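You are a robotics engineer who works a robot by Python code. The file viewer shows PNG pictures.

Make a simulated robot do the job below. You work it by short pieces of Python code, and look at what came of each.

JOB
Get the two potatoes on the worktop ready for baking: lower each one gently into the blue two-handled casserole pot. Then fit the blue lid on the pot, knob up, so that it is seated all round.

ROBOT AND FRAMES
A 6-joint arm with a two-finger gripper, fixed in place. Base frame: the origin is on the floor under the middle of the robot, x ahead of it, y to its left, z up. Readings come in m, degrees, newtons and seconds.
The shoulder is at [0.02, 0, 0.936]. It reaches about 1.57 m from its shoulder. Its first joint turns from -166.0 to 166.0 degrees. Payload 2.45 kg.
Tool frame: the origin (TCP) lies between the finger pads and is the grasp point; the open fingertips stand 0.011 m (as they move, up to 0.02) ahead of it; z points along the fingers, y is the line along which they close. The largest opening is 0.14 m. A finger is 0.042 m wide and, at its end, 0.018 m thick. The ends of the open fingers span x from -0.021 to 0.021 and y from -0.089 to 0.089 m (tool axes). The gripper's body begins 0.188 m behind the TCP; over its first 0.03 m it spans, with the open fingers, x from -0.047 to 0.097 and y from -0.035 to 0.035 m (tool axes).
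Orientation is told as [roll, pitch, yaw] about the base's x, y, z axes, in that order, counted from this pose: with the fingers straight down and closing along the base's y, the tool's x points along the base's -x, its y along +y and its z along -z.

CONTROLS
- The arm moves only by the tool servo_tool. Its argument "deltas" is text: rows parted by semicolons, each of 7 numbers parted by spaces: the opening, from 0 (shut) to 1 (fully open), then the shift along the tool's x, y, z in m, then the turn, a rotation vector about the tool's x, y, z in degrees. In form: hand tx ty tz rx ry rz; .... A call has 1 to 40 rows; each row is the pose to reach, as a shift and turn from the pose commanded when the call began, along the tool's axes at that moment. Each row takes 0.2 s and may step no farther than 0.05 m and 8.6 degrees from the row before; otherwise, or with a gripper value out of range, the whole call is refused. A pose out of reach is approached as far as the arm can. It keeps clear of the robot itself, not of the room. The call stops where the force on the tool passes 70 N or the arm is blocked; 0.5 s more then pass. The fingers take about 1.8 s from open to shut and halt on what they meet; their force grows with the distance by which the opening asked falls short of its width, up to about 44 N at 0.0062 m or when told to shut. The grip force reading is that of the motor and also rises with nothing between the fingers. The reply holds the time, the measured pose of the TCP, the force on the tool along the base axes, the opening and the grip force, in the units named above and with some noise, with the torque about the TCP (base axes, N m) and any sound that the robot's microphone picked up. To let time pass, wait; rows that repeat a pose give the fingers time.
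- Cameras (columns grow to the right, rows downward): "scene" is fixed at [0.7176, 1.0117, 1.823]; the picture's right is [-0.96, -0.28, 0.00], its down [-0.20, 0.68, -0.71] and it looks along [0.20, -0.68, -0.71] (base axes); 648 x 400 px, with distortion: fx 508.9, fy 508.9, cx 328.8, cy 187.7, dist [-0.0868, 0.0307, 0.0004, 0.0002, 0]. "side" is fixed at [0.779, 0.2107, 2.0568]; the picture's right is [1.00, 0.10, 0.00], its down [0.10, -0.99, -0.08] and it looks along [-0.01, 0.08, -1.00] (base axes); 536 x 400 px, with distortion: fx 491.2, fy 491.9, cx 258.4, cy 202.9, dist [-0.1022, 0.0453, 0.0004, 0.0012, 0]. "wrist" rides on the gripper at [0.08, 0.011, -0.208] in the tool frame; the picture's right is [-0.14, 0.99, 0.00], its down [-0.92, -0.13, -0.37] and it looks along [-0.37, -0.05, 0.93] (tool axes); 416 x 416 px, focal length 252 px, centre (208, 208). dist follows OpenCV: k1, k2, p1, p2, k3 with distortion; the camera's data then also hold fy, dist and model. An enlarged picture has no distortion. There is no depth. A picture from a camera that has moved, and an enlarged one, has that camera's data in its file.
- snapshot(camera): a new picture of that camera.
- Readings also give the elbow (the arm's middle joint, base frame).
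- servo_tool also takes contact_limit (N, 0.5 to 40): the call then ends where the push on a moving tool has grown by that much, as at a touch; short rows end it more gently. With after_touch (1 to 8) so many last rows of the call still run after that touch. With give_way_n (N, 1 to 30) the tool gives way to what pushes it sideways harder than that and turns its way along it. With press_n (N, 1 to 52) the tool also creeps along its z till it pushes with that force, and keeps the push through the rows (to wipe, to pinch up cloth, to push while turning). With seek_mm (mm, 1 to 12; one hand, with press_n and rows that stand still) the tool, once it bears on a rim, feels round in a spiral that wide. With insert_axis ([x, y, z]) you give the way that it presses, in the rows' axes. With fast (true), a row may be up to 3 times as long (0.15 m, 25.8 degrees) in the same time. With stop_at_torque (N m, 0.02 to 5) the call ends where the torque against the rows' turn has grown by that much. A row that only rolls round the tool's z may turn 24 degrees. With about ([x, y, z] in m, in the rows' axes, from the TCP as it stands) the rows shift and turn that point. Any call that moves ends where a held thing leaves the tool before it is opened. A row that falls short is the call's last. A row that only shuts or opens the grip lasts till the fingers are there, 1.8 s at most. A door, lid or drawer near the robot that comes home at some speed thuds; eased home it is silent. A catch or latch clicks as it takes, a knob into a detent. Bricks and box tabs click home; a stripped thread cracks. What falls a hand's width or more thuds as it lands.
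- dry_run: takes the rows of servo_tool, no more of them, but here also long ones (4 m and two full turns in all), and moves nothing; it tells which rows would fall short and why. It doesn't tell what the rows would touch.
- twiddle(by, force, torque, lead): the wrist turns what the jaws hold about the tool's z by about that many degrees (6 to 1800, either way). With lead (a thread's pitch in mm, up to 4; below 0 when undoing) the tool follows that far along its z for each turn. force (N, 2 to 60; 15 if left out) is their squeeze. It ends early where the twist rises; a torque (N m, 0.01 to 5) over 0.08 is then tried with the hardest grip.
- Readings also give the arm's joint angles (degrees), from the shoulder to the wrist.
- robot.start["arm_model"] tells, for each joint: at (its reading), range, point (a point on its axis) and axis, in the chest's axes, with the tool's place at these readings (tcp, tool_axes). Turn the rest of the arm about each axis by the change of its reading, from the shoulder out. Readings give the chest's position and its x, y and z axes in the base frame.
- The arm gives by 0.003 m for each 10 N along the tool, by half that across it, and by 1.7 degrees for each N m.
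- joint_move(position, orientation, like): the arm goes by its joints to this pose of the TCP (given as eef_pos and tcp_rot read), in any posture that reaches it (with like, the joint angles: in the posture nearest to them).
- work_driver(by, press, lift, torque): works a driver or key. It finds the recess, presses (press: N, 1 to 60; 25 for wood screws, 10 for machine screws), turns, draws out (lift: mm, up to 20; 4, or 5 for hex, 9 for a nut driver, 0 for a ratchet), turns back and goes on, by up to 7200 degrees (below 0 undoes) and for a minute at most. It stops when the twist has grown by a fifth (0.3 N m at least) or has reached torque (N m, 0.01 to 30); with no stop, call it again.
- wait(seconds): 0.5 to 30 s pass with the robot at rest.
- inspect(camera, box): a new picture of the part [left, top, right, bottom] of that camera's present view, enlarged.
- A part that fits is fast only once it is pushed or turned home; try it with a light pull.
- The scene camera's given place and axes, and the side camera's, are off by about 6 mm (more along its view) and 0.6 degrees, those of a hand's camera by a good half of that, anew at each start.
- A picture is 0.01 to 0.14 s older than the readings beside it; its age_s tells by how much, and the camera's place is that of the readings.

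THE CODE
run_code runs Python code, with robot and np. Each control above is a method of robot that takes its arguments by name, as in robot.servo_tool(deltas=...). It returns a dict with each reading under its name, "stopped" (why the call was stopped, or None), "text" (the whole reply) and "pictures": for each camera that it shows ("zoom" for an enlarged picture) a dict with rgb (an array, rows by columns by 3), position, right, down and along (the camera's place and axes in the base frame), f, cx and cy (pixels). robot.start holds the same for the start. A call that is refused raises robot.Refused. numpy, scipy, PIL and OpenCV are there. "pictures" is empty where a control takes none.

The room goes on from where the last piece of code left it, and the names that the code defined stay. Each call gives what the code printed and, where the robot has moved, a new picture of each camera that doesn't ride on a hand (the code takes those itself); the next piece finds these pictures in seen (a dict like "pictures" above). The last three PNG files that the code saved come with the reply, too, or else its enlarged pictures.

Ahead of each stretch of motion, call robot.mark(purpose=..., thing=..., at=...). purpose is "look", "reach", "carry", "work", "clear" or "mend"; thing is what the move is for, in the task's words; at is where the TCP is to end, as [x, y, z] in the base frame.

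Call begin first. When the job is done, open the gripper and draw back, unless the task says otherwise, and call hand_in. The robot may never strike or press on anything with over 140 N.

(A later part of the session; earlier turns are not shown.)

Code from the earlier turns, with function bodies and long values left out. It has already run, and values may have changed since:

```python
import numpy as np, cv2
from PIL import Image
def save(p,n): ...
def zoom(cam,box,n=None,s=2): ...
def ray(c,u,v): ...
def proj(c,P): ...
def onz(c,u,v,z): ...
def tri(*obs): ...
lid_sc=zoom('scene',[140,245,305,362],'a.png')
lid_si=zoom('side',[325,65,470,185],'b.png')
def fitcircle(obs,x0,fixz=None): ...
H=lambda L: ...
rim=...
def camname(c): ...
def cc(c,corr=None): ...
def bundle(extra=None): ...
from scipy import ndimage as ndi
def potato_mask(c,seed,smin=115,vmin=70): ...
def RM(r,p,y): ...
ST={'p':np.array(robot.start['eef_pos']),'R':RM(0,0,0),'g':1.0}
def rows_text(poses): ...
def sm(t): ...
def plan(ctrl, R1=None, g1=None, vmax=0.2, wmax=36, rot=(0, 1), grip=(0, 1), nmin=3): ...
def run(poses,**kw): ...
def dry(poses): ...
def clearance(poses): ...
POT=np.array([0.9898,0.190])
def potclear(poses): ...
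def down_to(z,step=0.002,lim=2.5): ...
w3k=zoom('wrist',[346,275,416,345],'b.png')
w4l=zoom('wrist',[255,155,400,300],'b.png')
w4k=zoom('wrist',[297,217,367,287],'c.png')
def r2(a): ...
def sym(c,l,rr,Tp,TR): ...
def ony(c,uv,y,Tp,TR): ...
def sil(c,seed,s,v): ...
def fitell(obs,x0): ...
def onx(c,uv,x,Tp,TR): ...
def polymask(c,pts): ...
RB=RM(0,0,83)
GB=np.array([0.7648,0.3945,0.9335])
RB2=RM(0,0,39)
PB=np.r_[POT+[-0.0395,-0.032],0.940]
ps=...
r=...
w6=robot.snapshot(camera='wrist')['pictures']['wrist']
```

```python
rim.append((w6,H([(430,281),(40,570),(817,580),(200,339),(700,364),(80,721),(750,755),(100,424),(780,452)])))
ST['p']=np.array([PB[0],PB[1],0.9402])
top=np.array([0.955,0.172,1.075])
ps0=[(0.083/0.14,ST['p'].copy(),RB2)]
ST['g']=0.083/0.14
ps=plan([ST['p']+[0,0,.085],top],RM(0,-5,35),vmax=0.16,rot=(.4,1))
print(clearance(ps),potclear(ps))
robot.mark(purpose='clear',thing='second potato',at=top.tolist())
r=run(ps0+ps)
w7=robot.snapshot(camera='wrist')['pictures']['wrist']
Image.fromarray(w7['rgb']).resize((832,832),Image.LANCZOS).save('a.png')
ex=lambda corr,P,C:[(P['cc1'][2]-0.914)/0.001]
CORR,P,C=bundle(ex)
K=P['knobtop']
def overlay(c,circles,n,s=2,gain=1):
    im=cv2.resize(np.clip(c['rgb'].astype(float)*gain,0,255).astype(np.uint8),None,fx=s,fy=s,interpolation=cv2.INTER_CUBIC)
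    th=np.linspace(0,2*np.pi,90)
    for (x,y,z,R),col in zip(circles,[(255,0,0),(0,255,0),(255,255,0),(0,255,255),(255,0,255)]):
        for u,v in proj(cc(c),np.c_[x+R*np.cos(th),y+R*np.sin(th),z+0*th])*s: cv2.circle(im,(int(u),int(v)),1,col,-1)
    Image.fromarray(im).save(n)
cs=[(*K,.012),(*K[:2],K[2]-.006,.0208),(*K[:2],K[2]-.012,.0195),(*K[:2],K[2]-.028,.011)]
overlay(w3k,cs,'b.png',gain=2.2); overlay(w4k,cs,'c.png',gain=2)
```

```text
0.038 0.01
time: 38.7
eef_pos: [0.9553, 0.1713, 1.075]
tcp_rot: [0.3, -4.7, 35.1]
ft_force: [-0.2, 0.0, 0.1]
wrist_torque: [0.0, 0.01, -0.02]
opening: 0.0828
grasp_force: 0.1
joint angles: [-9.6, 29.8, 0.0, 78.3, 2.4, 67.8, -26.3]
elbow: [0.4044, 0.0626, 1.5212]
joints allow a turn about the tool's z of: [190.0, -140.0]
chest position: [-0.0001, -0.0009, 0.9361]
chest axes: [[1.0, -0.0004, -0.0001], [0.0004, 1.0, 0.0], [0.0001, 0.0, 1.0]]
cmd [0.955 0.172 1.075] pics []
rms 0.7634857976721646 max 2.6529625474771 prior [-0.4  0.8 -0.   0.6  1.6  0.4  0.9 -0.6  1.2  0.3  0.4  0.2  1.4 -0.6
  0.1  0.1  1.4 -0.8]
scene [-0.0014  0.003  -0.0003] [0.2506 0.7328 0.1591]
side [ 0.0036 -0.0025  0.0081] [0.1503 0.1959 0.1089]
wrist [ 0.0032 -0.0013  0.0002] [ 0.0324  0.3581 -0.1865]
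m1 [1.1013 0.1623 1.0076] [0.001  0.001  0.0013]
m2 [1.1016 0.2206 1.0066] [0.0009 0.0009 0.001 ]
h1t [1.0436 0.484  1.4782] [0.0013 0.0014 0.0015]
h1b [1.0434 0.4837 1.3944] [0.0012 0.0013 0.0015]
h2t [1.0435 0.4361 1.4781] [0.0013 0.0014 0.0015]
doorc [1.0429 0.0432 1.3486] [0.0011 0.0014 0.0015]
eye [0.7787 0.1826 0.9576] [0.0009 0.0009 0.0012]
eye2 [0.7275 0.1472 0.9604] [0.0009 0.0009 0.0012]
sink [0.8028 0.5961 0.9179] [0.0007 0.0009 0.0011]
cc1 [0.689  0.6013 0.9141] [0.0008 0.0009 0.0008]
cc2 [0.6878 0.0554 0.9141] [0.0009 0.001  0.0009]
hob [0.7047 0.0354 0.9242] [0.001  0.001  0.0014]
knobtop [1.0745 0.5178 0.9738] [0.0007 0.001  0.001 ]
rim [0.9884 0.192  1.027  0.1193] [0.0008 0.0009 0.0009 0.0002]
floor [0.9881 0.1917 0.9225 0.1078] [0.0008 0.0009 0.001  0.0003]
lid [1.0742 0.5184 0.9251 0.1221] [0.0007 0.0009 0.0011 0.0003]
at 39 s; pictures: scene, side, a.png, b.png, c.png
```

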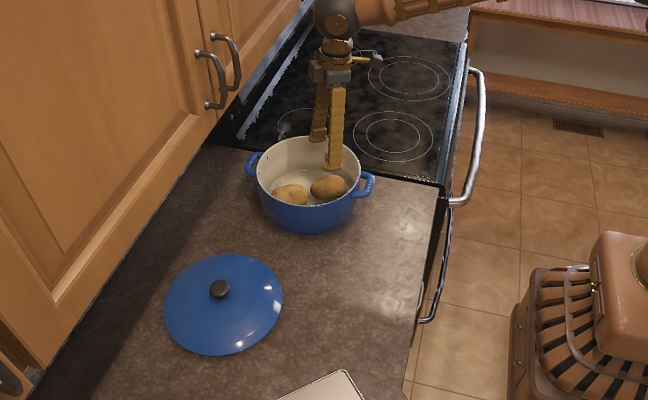

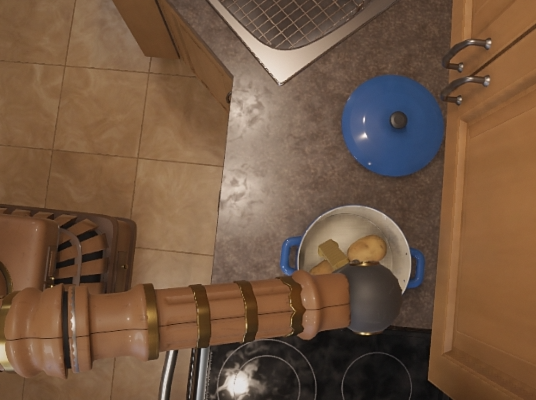

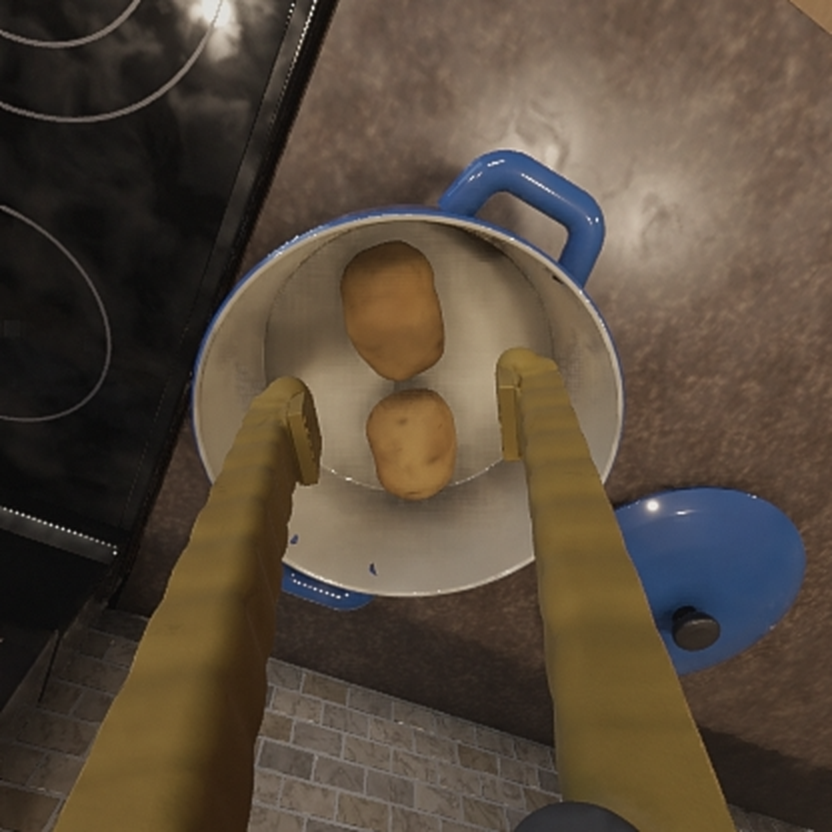

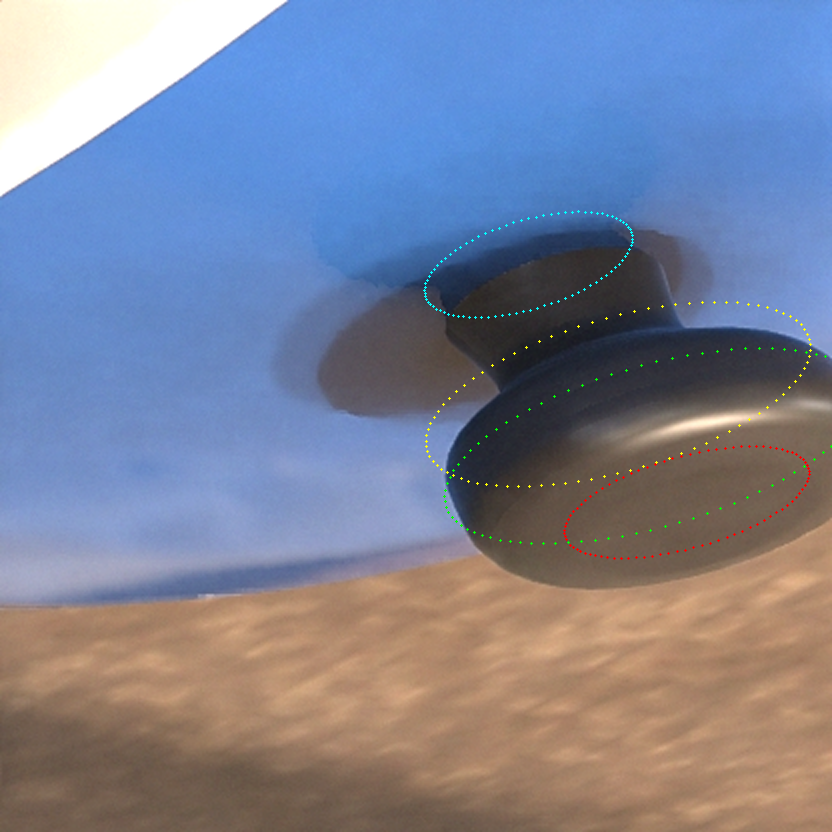

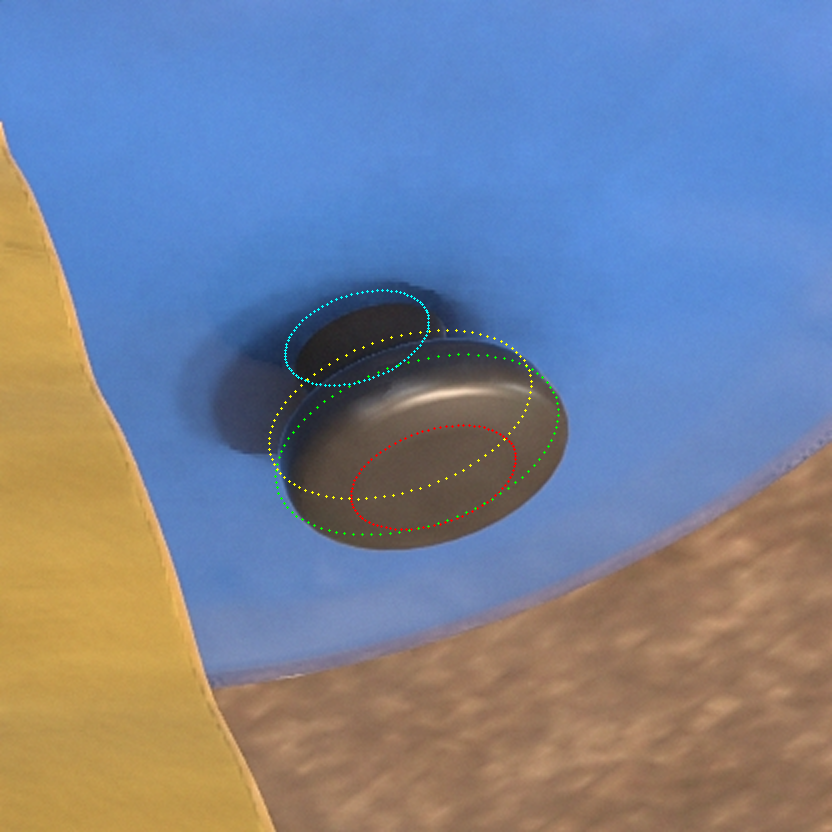

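```python
POT=np.array([0.9886,0.1915]); ZR=1.027
RL=RM(0,-18,10); GL=np.array([1.0765,0.5178,0.970])
preL=GL-0.012*RL[:,2]
ps=plan([[0.95,0.33,1.08],GL-0.10*RL[:,2]+[-.01,0,0],GL-0.05*RL[:,2],preL],RL,0.064/0.14,vmax=0.2,rot=(0,.5),grip=(.1,.5))
print(clearance(ps),potclear(ps)); dry(ps); print(np.array([[*p,clearance([(g,p,R)])] for g,p,R in ps]))
assert clearance(ps)>0.02
robot.mark(purpose='reach',thing='blue lid',at=GL.tolist())
r=run(ps)
w8=robot.snapshot(camera='wrist')['pictures']['wrist']
Image.fromarray(w8['rgb']).resize((832,832),Image.LANCZOS).save('a.png')
w8k=zoom('wrist',[150,145,260,255],'b.png')
b=zoom('scene',[175,250,275,315],'c.png')
```

```text
0.003 0.022
17 rows every row is in reach
[[0.955  0.1734 1.075  0.055 ]
 [0.9547 0.1817 1.0753 0.063 ]
 [0.9545 0.2003 1.0758 0.073 ]
 [0.9548 0.2295 1.0764 0.081 ]
 [0.9567 0.2658 1.0769 0.088 ]
 [0.9606 0.3036 1.077  0.093 ]
 [0.967  0.3411 1.0764 0.094 ]
 [0.9764 0.3778 1.0752 0.075 ]
 [0.9895 0.4134 1.0732 0.051 ]
 [1.0058 0.4476 1.0698 0.032 ]
 [1.0231 0.4808 1.0637 0.016 ]
 [1.0422 0.5094 1.0505 0.003 ]
 [1.0572 0.5148 1.0235 0.011 ]
 [1.066  0.516  1.0015 0.027 ]
 [1.0707 0.5168 0.988  0.033 ]
 [1.0726 0.5171 0.9823 0.035 ]
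 [1.0728 0.5172 0.9814 0.036 ]]
Traceback (most recent call last):
  File "code31", line 7, in <module>
    assert clearance(ps)>0.02
           ^^^^^^^^^^^^^^^^^^
AssertionError
at 39 s; pictures: scene, side
```

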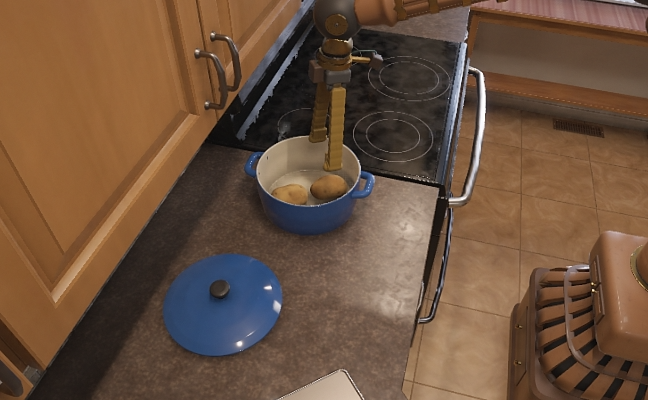

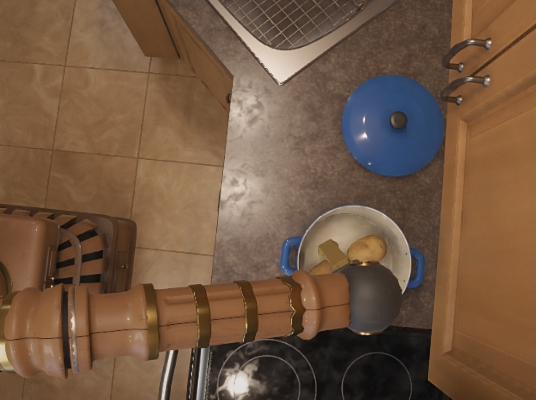

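```python
RL=RM(0,-20,0); GL=np.array([1.0765,0.5178,0.970])
preL=GL+[0,0,0.009]
ps=plan([[0.95,0.34,1.085],[0.99,0.495,1.02],[1.062,0.518,1.008],preL],RL,0.064/0.14,vmax=0.2,rot=(0,.55),grip=(.1,.5))
print(clearance(ps),potclear(ps)); dry(ps); print(np.array([[*p,clearance([(g,p,R)])] for g,p,R in ps]))
assert clearance(ps)>0.03 and potclear(ps)>0.012
robot.mark(purpose='reach',thing='blue lid',at=GL.tolist())
r=run(ps)
w8=robot.snapshot(camera='wrist')['pictures']['wrist']
Image.fromarray(w8['rgb']).resize((832,832),Image.LANCZOS).save('a.png')
w8k=zoom('wrist',[150,145,260,255],'b.png')
b=zoom('scene',[175,250,275,315],'c.png')
```

```text
0.042 0.014
16 rows every row is in reach
[[0.955  0.1736 1.0751 0.055 ]
 [0.9547 0.1832 1.0756 0.065 ]
 [0.9543 0.2046 1.0766 0.074 ]
 [0.954  0.2373 1.0773 0.084 ]
 [0.9545 0.2764 1.0769 0.094 ]
 [0.9562 0.3162 1.0745 0.104 ]
 [0.9594 0.3556 1.0695 0.1   ]
 [0.9649 0.3941 1.0607 0.088 ]
 [0.9736 0.4305 1.047  0.081 ]
 [0.9867 0.4652 1.0324 0.073 ]
 [1.0079 0.4956 1.0191 0.061 ]
 [1.0387 0.5104 1.011  0.044 ]
 [1.0616 0.5161 0.9984 0.042 ]
 [1.0724 0.5177 0.986  0.044 ]
 [1.076  0.5178 0.98   0.046 ]
 [1.0765 0.5178 0.979  0.046 ]]
time: 42.4
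eef_pos: [1.0764, 0.5177, 0.9803]
tcp_rot: [0.2, -19.8, 0.0]
ft_force: [-0.2, -0.8, -0.2]
wrist_torque: [0.02, 0.01, 0.02]
opening: 0.0638
grasp_force: 0.1
joint angles: [-28.6, 46.0, 0.0, 60.2, -10.9, 56.6, 33.3]
elbow: [0.4935, 0.2579, 1.387]
joints allow a turn about the tool's z of: [140.0, -200.0]
chest position: [-0.0001, -0.0008, 0.9361]
chest axes: [[1.0, -0.0004, -0.0001], [0.0004, 1.0, -0.0001], [0.0001, 0.0001, 1.0]]
cmd [1.0765 0.5178 0.979 ] pics []
wrist [150, 145, 260, 255] (416, 416, 3) 952.6 219.3 238.3
scene [175, 250, 275, 315] (398, 648, 3) 3044.3 951.4 -373.7
at 42 s; pictures: scene, side, a.png, b.png, c.png
```

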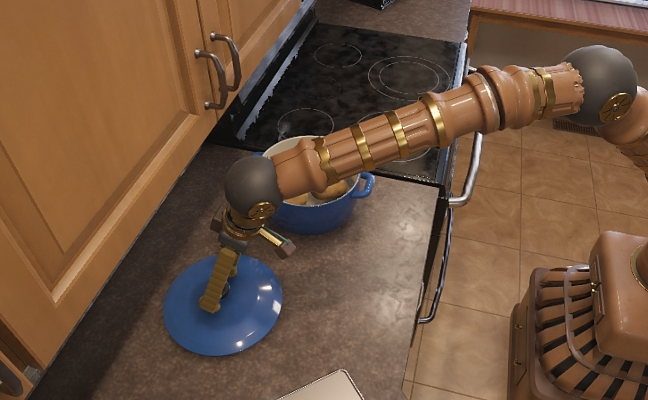

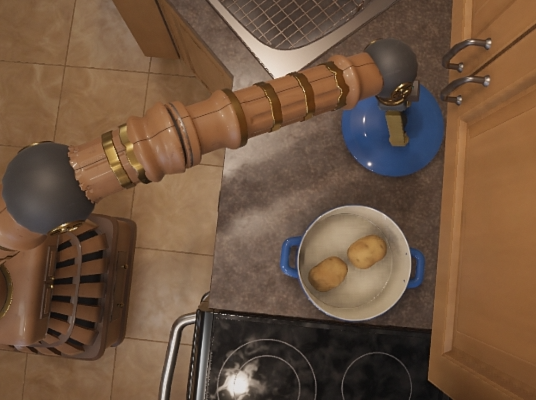

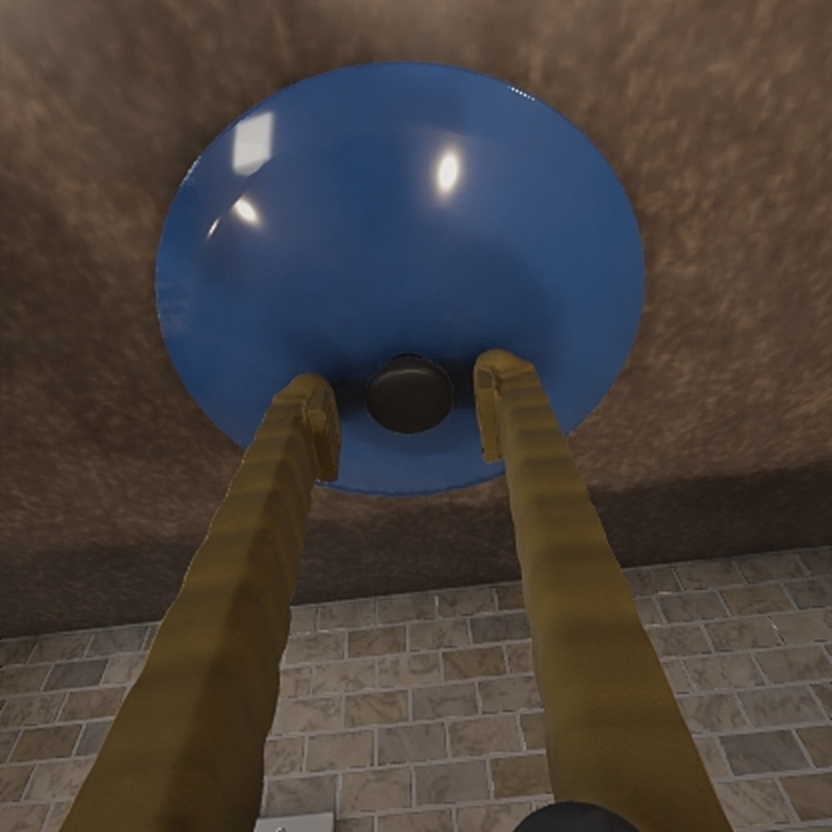

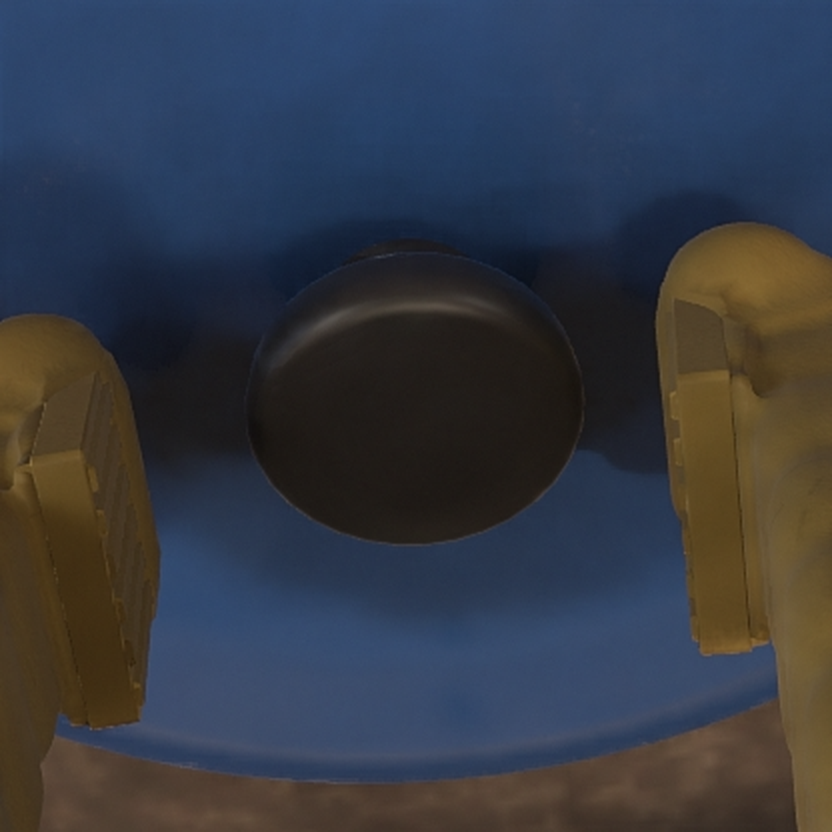

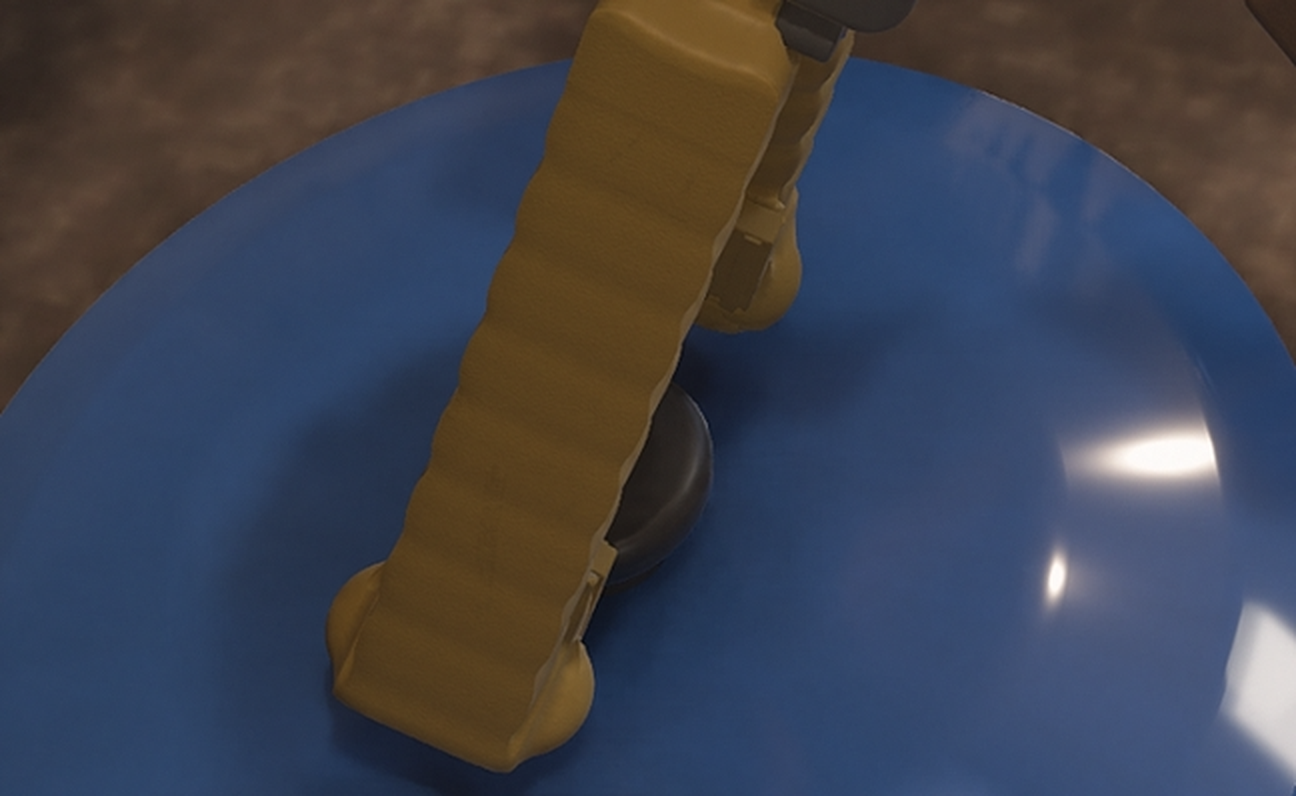

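```python
print('knob',onz(cc(w8k),415/2,398/2,0.968))
lid8=(w8,H([(400,63),(156,285),(644,270),(400,495),(240,118),(560,116),(220,428),(590,414)]))
print('lid',fitcircle([lid8],C['lid'],0.925))
r=down_to(0.963,0.002,2.0)
w9k=zoom('wrist',[150,145,260,255],'b.png')
b=zoom('scene',[175,255,275,320],'c.png')
```

```text
knob [1.0716 0.5192 0.968 ]
lid (array([1.0735, 0.514 , 0.925 , 0.1212]), np.float64(0.00041201427102027365))
STOPPED stopped in row 8: the force on the tool changed by as much as was asked; the commanded pose now lies on the row's line, as far along as the tool got
time: 44.5
eef_pos: [1.0761, 0.5174, 0.9685]
tcp_rot: [0.4, -19.8, -0.1]
ft_force: [0.8, -1.2, 1.7]
wrist_torque: [0.04, -0.01, 0.03]
opening: 0.0638
grasp_force: 0.1
joint angles: [-28.5, 46.2, 0.0, 60.9, -10.9, 55.7, 33.4]
elbow: [0.4926, 0.2568, 1.3861]
joints allow a turn about the tool's z of: [130.0, -200.0]
chest position: [-0.0001, -0.0008, 0.9361]
chest axes: [[1.0, -0.0004, -0.0001], [0.0004, 1.0, -0.0001], [0.0001, 0.0001, 1.0]]
stopped in row 8: the force on the tool changed by as much as was asked; the commanded pose now lies on the row's line, as far along as the tool got
cmd [1.0761 0.5174 0.9685] pics []
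wrist [150, 145, 260, 255] (416, 416, 3) 952.6 219.3 238.3
scene [175, 255, 275, 320] (398, 648, 3) 3040.1 950.8 -403.3
at 44 s; pictures: scene, side, b.png, c.png
```

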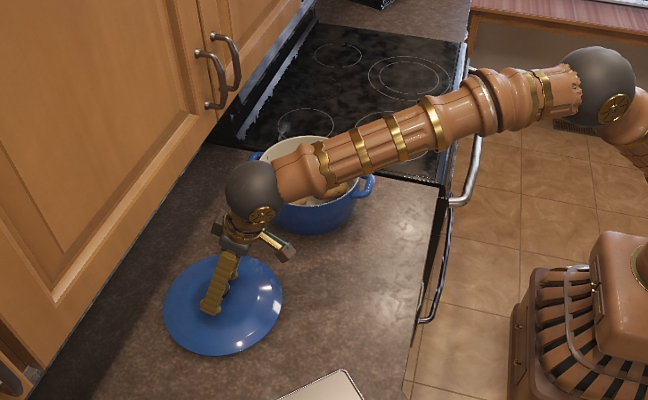

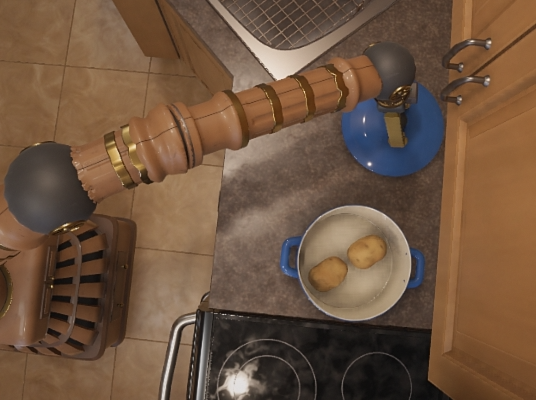

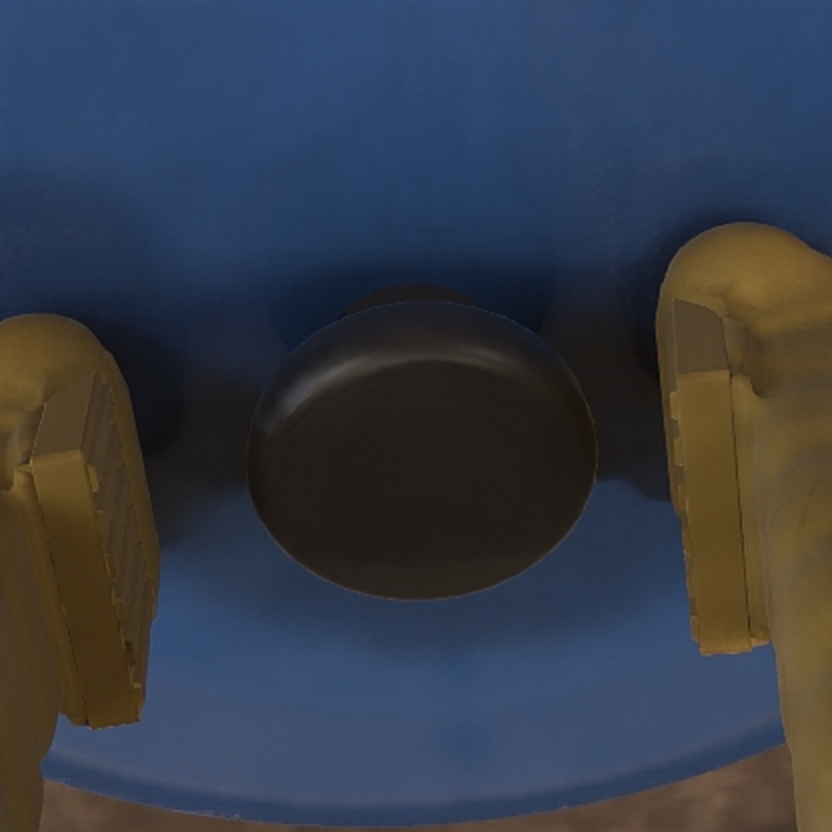

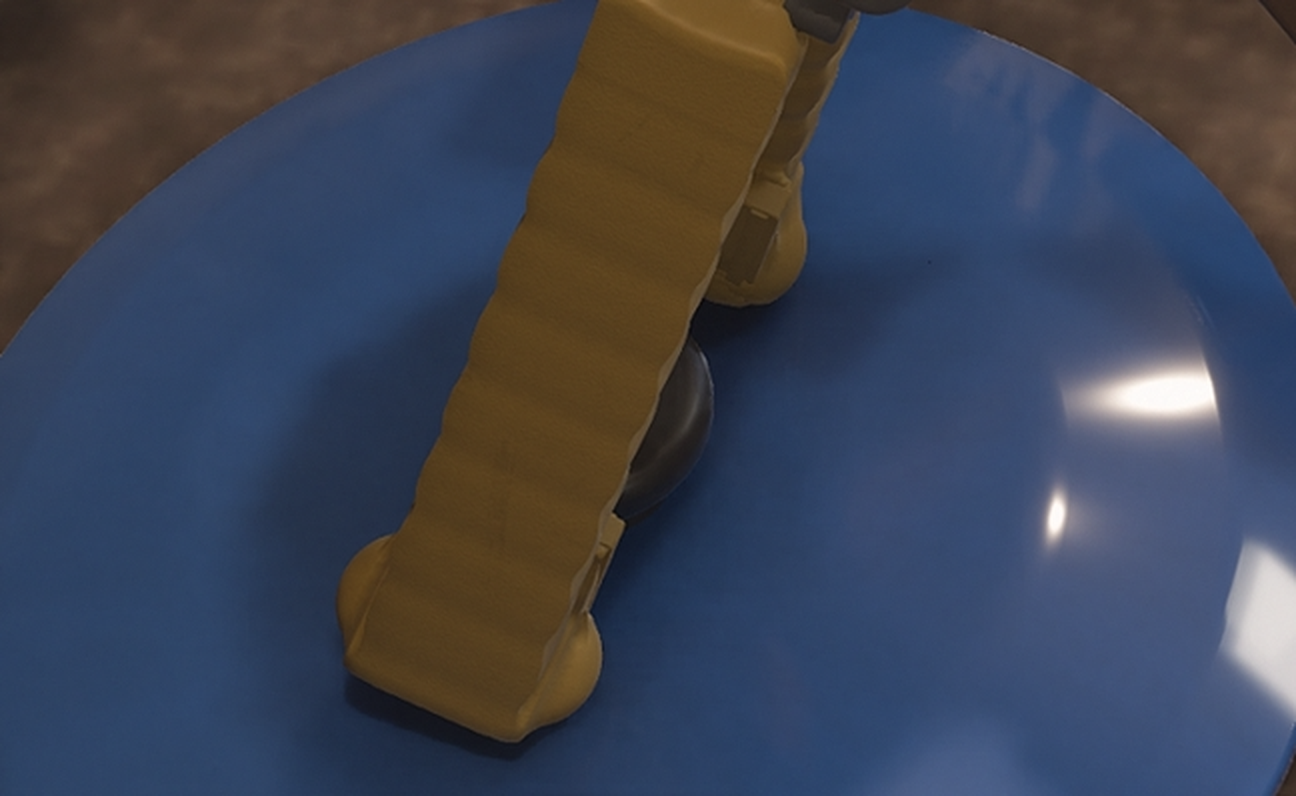

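```python
ST['p']=np.array([GL[0],GL[1],0.9682])
GL=np.array([1.0762,0.5186,0.9698])
r=run([(0.052/0.14,GL,RL),(0,GL,RL)])
w10=robot.snapshot(camera='wrist')['pictures']['wrist']
w10k=zoom('wrist',[150,145,260,255],'b.png')
w10l=zoom('wrist',[60,15,340,295])
b=zoom('scene',[175,255,275,320],'c.png')
def blue_edge(c,circ,rng=(.85,1.15),n=72):
    rgb=cv2.GaussianBlur(c['rgb'].astype(np.float32),(0,0),0.6); B=(rgb[...,2]-rgb[...,0])/(rgb.sum(2)+20)
    Y=(rgb[...,1]-rgb[...,2])/(rgb.sum(2)+20)
    out=[]; rr=np.linspace(*rng,120)*circ[3]
    for t in np.linspace(0,2*np.pi,n,endpoint=False):
        uv=proj(cc(c),np.c_[circ[0]+rr*np.cos(t),circ[1]+rr*np.sin(t),circ[2]+0*rr])
        ok=(uv[:,0]>1)&(uv[:,1]>1)&(uv[:,0]<B.shape[1]-1)&(uv[:,1]<B.shape[0]-1)
        if ok.sum()<70: continue
        uv=uv[ok]
        b=ndi.map_coordinates(B,(uv-.5).T[::-1],order=1); y=ndi.map_coordinates(Y,(uv-.5).T[::-1],order=1)
        i=np.where(b>0.05)[0]
        if len(i)<20 or i[-1]>len(b)-8 or y.max()>0.17: continue
        out.append(uv[i[-1]])
    return np.array(out)
for n,c in (('w8',w8),('w10l',w10l),('w4l',w4l),('lid_si',lid_si),('lid_sc',lid_sc)):
    e=blue_edge(c,C['lid']); print(n,len(e),fitcircle([(c,e)],C['lid'],0.925))
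overlay(w10l,[C['lid'],(*K[:2],.968,.0208)],'a.png',gain=1.5)
```

```text
time: 45.9
eef_pos: [1.0762, 0.5195, 0.9721]
tcp_rot: [0.1, -19.7, 0.0]
ft_force: [1.7, 0.4, 2.6]
wrist_torque: [-0.14, -0.01, -0.34]
opening: 0.0384
grasp_force: 43.9
joint angles: [-28.7, 46.3, 0.0, 60.4, -11.3, 56.3, 33.5]
elbow: [0.4941, 0.2605, 1.3835]
joints allow a turn about the tool's z of: [130.0, -200.0]
chest position: [-0.0001, -0.0008, 0.9361]
chest axes: [[1.0, -0.0004, -0.0001], [0.0004, 1.0, -0.0001], [0.0001, 0.0001, 1.0]]
cmd [1.0762 0.5186 0.9698] pics []
wrist [150, 145, 260, 255] (416, 416, 3) 952.6 219.3 238.3
wrist [60, 15, 340, 295] (416, 416, 3) 374.2 219.9 286.7
scene [175, 255, 275, 320] (398, 648, 3) 3040.1 950.8 -403.3
w8 61 (array([1.0735, 0.5137, 0.925 , 0.1215]), np.float64(0.00028882938285366196))
w10l 62 (array([1.0756, 0.5139, 0.925 , 0.1219]), np.float64(0.0010563660032038627))
w4l 49 (array([1.0776, 0.5119, 0.925 , 0.1217]), np.float64(0.0005139335190243707))
lid_si 72 (array([1.0684, 0.5131, 0.925 , 0.1225]), np.float64(0.00016720932714599793))
lid_sc 71 (array([1.0843, 0.5252, 0.925 , 0.1222]), np.float64(0.00035115407618943877))
at 46 s; pictures: scene, side, b.png, c.png, a.png
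```

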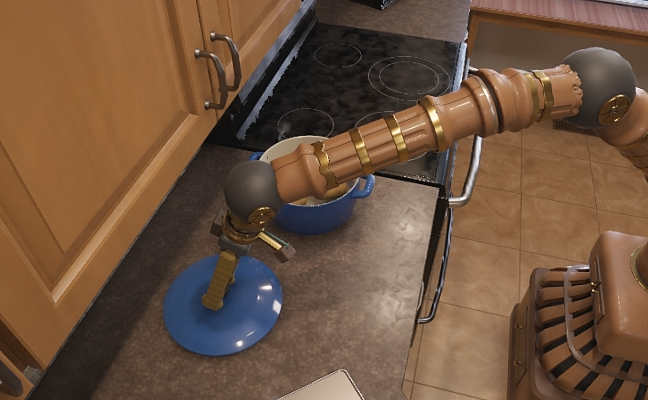

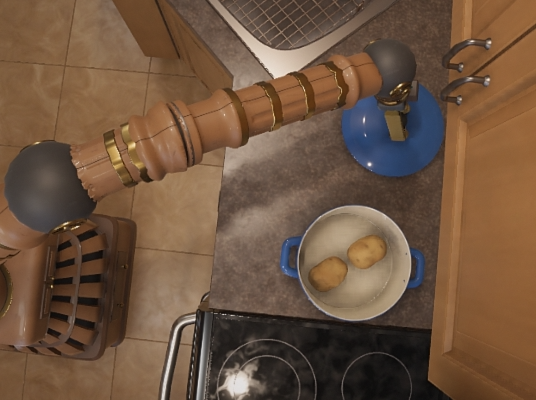

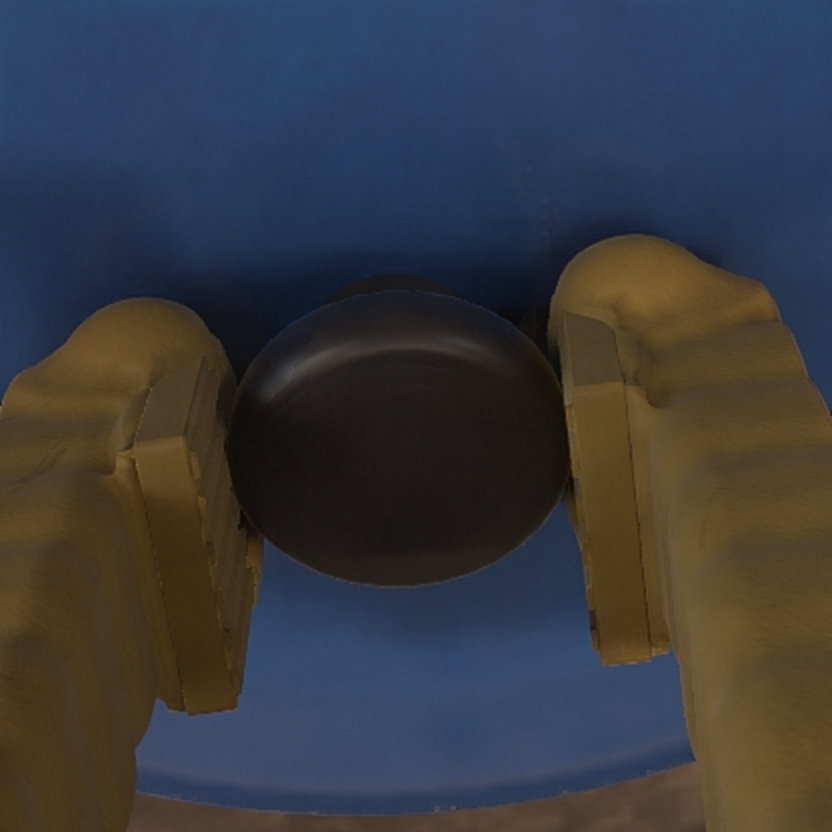

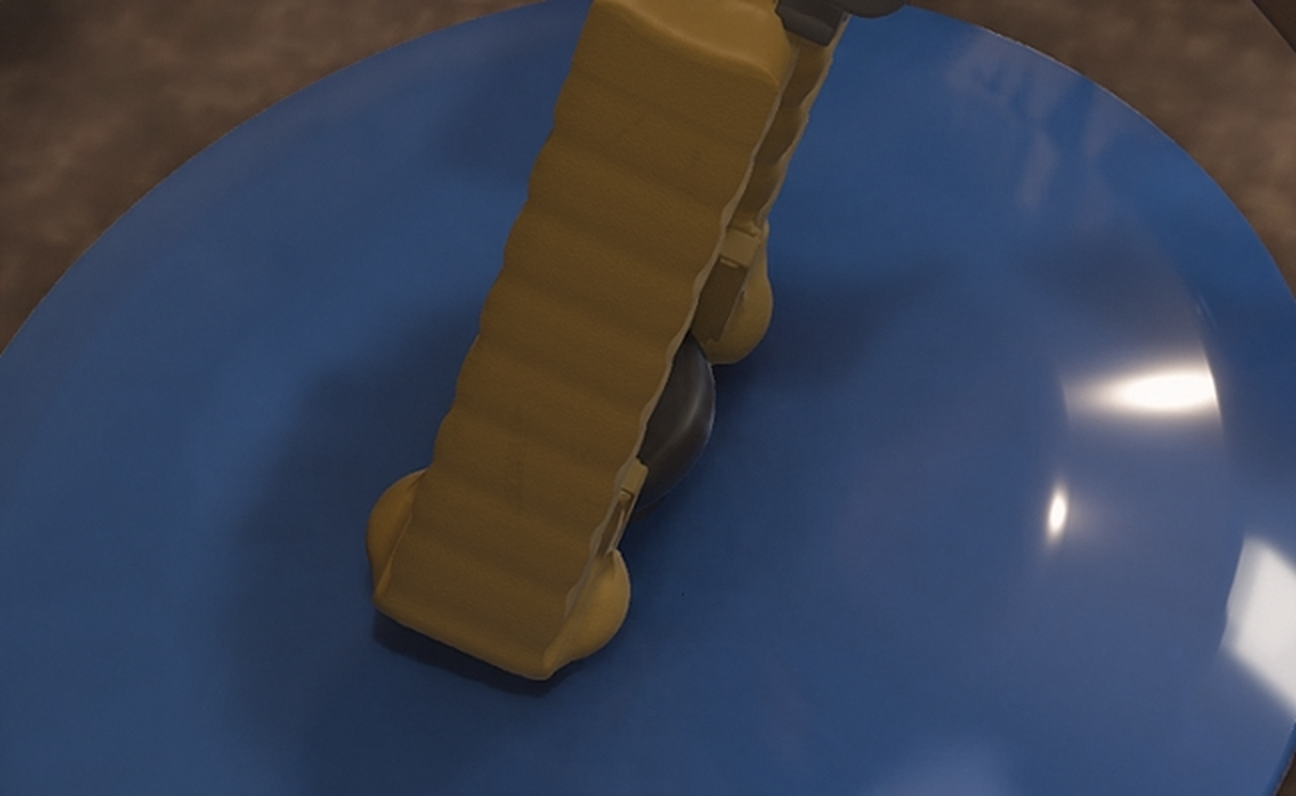

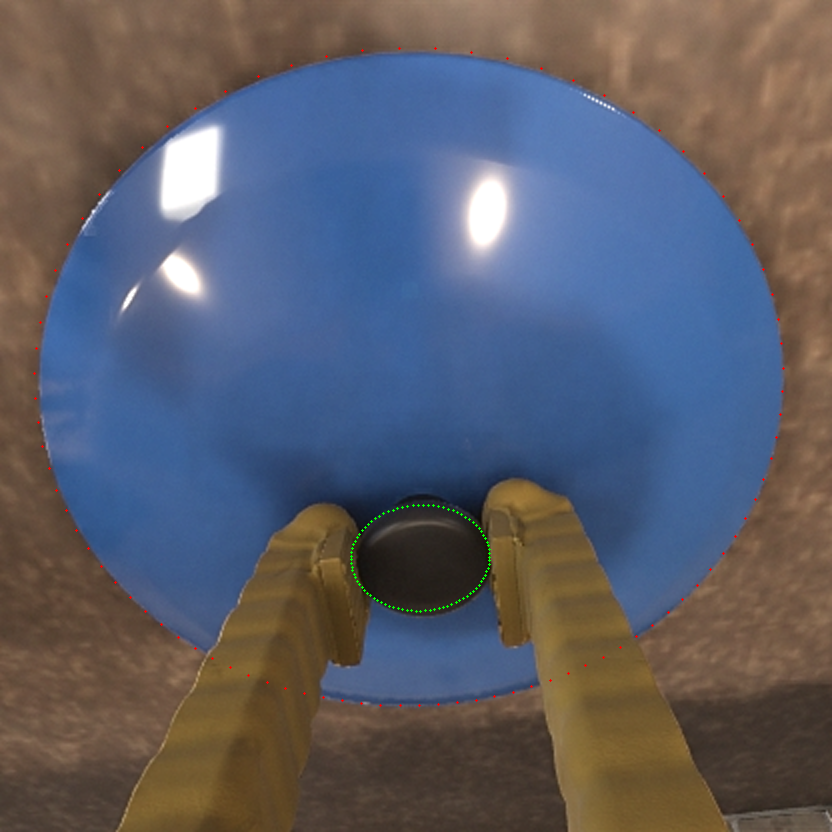

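```python
e=blue_edge(w10l,C['lid']); L0=fitcircle([(cc(w10l),e)],C['lid'],0.925)[0]; print('lid',L0,'offset from TCP',L0[:3]-r['eef_pos'])
PL=np.r_[POT+[0.002,0.0],1.075]
robot.mark(purpose='carry',thing='blue lid',at=PL.tolist())
r=run(plan([GL+[0,0,.008],GL+[-.004,0,.016]],vmax=0.025))
w11k=zoom('wrist',[150,145,260,255],'b.png')
w11l=zoom('wrist',[60,15,340,295],'a.png')
b=zoom('scene',[140,235,305,362],'c.png')
```

```text
lid [1.0747 0.5189 0.925  0.1214] offset from TCP [-0.0015 -0.0006 -0.0471]
time: 48.0
eef_pos: [1.0726, 0.5199, 0.9886]
tcp_rot: [0.2, -19.7, 0.0]
ft_force: [1.0, -0.2, -12.4]
wrist_torque: [0.02, -0.02, 0.01]
opening: 0.0384
grasp_force: 43.8
joint angles: [-28.8, 45.7, 0.0, 60.0, -11.0, 57.3, 33.3]
elbow: [0.4866, 0.2555, 1.3907]
joints allow a turn about the tool's z of: [130.0, -200.0]
chest position: [0.0, -0.0008, 0.9361]
chest axes: [[1.0, -0.0004, -0.0003], [0.0004, 1.0, -0.0002], [0.0003, 0.0002, 1.0]]
cmd [1.0722 0.5186 0.9858] pics []
wrist [150, 145, 260, 255] (416, 416, 3) 952.6 219.3 238.3
wrist [60, 15, 340, 295] (416, 416, 3) 374.2 219.9 286.7
scene [140, 235, 305, 362] (398, 648, 3) 1549.3 653.8 -144.1
at 48 s; pictures: scene, side, b.png, a.png, c.png
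```

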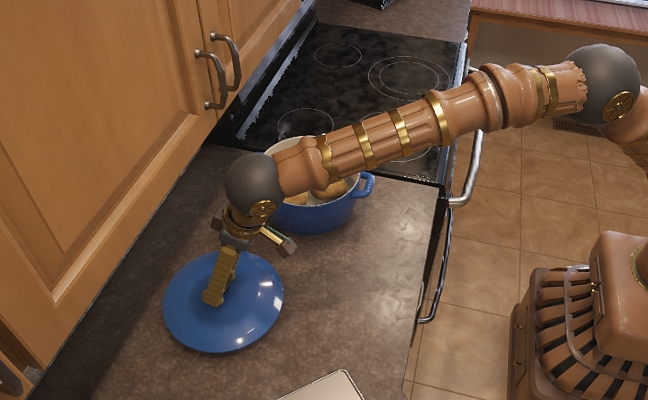

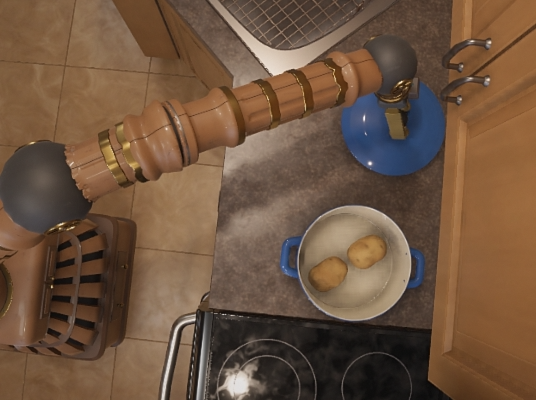

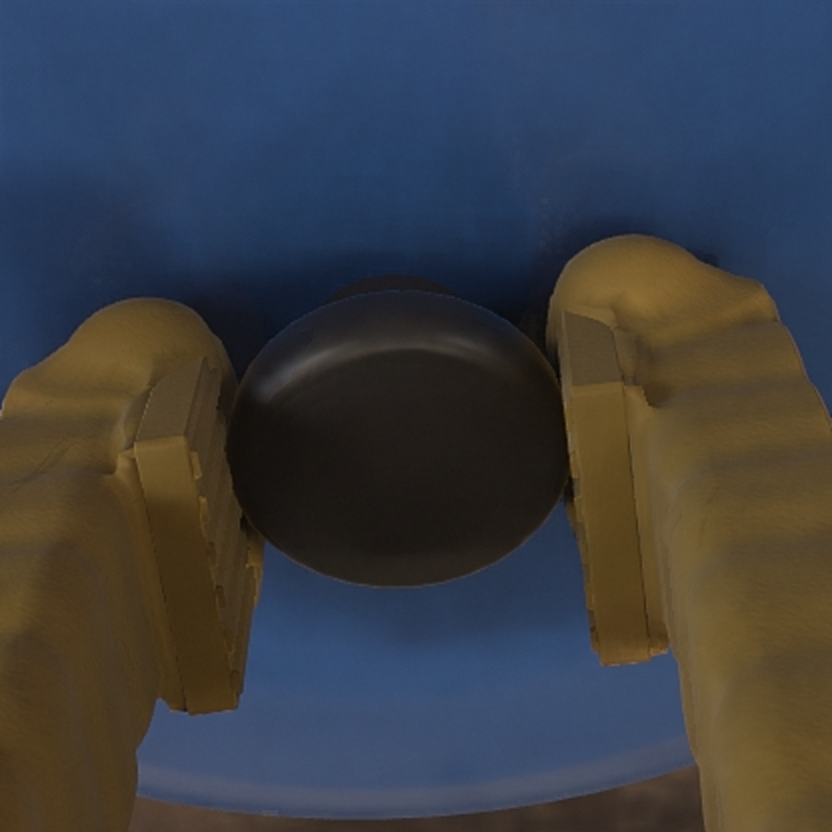

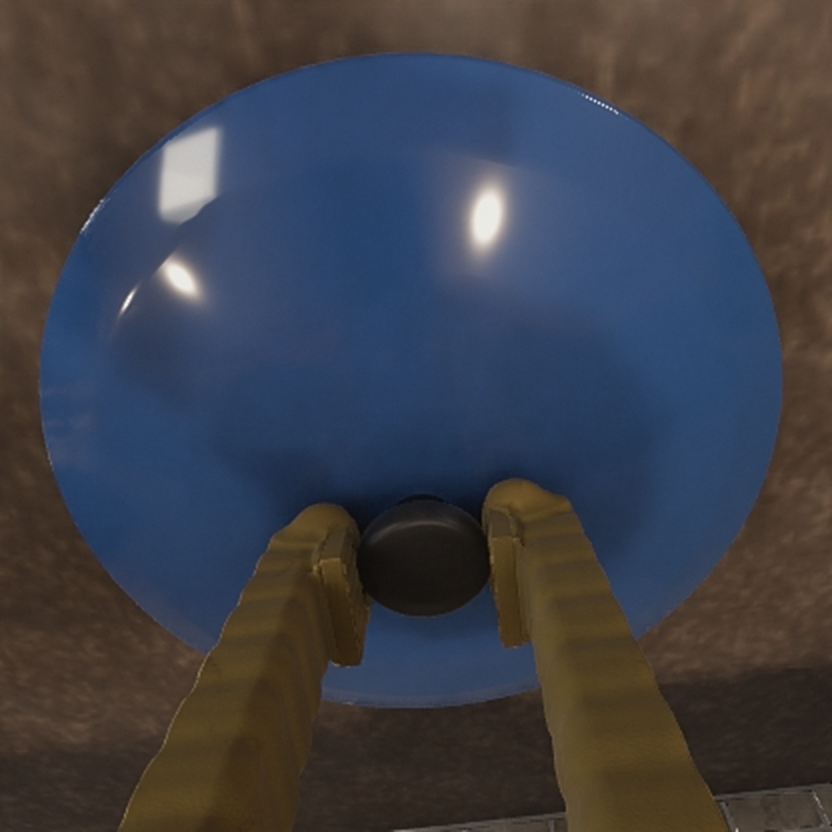

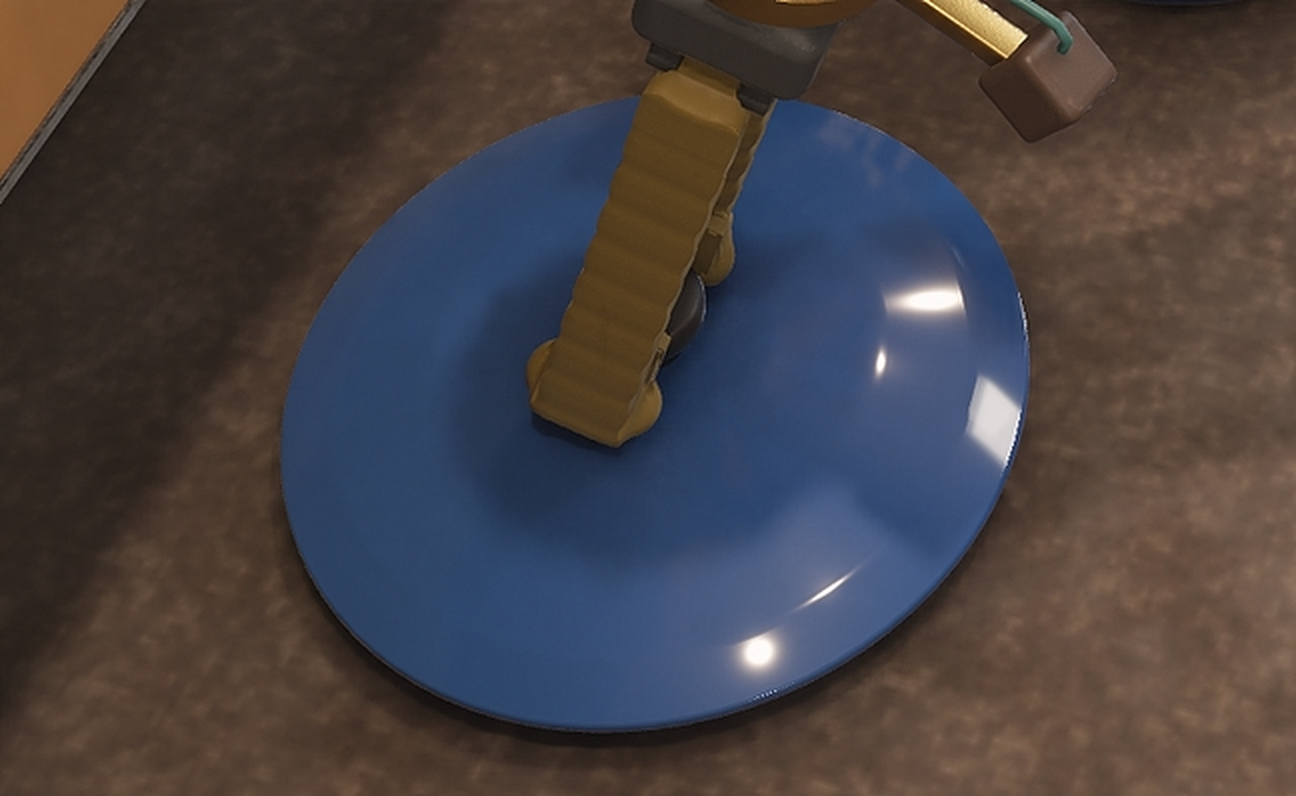

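```python
e=blue_edge(b,[1.071,.519,.94,.122]); e2=blue_edge(w11l,[1.071,.519,.94,.122])
L1=fitcircle([(cc(b),e),(cc(w11l),e2)],[1.071,.519,.94,.122]); print(L1,L1[0][:3]-r['eef_pos'])
def lidclear(poses):
    m=9; prev=ST['p']
    for g,p,R in poses:
        for f in (.25,.5,.75,1):
            q=prev+(p-prev)*f
            m=min(m,np.hypot(max(0,np.linalg.norm(q[:2]-POT)-.245),max(0,q[2]-.058-ZR)))
        prev=p
    return round(m,3)
PL=np.array([0.990,0.1918,1.075])
ps=plan([[1.02,0.518,1.025],[0.98,0.51,1.125],[0.985,0.36,1.13],[PL[0],PL[1]+.002,1.125],[*PL[:2],1.095]],vmax=0.13)
print(clearance(ps),lidclear(ps[:-6]),lidclear(ps)); dry(ps); print(np.array([[*p,clearance([(g,p,R)])] for g,p,R in ps]))
assert clearance(ps)>0.03 and lidclear(ps[:-6])>0.02
r=run(ps)
w12=zoom('wrist',[60,15,340,295],'a.png')
h_sc2=zoom('scene',[225,110,395,240],'b.png')
h_si2=zoom('side',[270,198,435,328],'c.png')
```

```text
(array([1.0709, 0.5196, 0.9407, 0.1218]), np.float64(0.000656645353006104)) [-0.0017 -0.0003 -0.0479]
0.042 0.035 0.01
28 rows every row is in reach
[[1.0719 0.5186 0.986  0.045 ]
 [1.0701 0.5186 0.9874 0.045 ]
 [1.0657 0.5185 0.9908 0.047 ]
 [1.0582 0.5184 0.997  0.046 ]
 [1.0476 0.5181 1.0065 0.044 ]
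 [1.0347 0.5175 1.0198 0.042 ]
 [1.0209 0.5166 1.0371 0.044 ]
 [1.0079 0.5153 1.0579 0.048 ]
 [0.9976 0.5132 1.081  0.054 ]
 [0.9893 0.5037 1.1027 0.05  ]
 [0.9842 0.4841 1.1177 0.045 ]
 [0.9823 0.4599 1.125  0.044 ]
 [0.9825 0.4347 1.1275 0.043 ]
 [0.9833 0.4093 1.1282 0.042 ]
 [0.9842 0.3839 1.1286 0.049 ]
 [0.985  0.3585 1.1287 0.062 ]
 [0.9858 0.3331 1.1286 0.071 ]
 [0.9866 0.3077 1.1283 0.071 ]
 [0.9873 0.2825 1.1277 0.07  ]
 [0.9881 0.2584 1.1265 0.069 ]
 [0.9887 0.2369 1.124  0.069 ]
 [0.9892 0.2188 1.1198 0.07  ]
 [0.9896 0.2052 1.1139 0.071 ]
 [0.9899 0.1967 1.107  0.074 ]
 [0.99   0.193  1.1007 0.076 ]
 [0.99   0.192  1.0968 0.078 ]
 [0.99   0.1918 1.0952 0.078 ]
 [0.99   0.1918 1.095  0.078 ]]
time: 53.6
eef_pos: [0.9907, 0.1922, 1.0965]
tcp_rot: [0.2, -19.7, 0.0]
ft_force: [0.2, -0.6, -12.4]
wrist_torque: [0.0, -0.03, -0.01]
opening: 0.0384
grasp_force: 44.0
joint angles: [-12.6, 26.0, 0.0, 84.4, -5.4, 50.3, 15.2]
elbow: [0.3612, 0.0759, 1.5448]
joints allow a turn about the tool's z of: [150.0, -180.0]
chest position: [0.0, -0.0008, 0.9361]
chest axes: [[1.0, -0.0004, -0.0002], [0.0004, 1.0, -0.0001], [0.0002, 0.0001, 1.0]]
cmd [0.99   0.1918 1.095 ] pics []
wrist [60, 15, 340, 295] (416, 416, 3) 374.2 219.9 286.7
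scene [225, 110, 395, 240] (398, 648, 3) 1549.3 381.7 237.8
side [270, 198, 435, 328] (396, 536, 3) 1471.1 -18.5 14.9
at 54 s; pictures: scene, side, a.png, b.png, c.png
```

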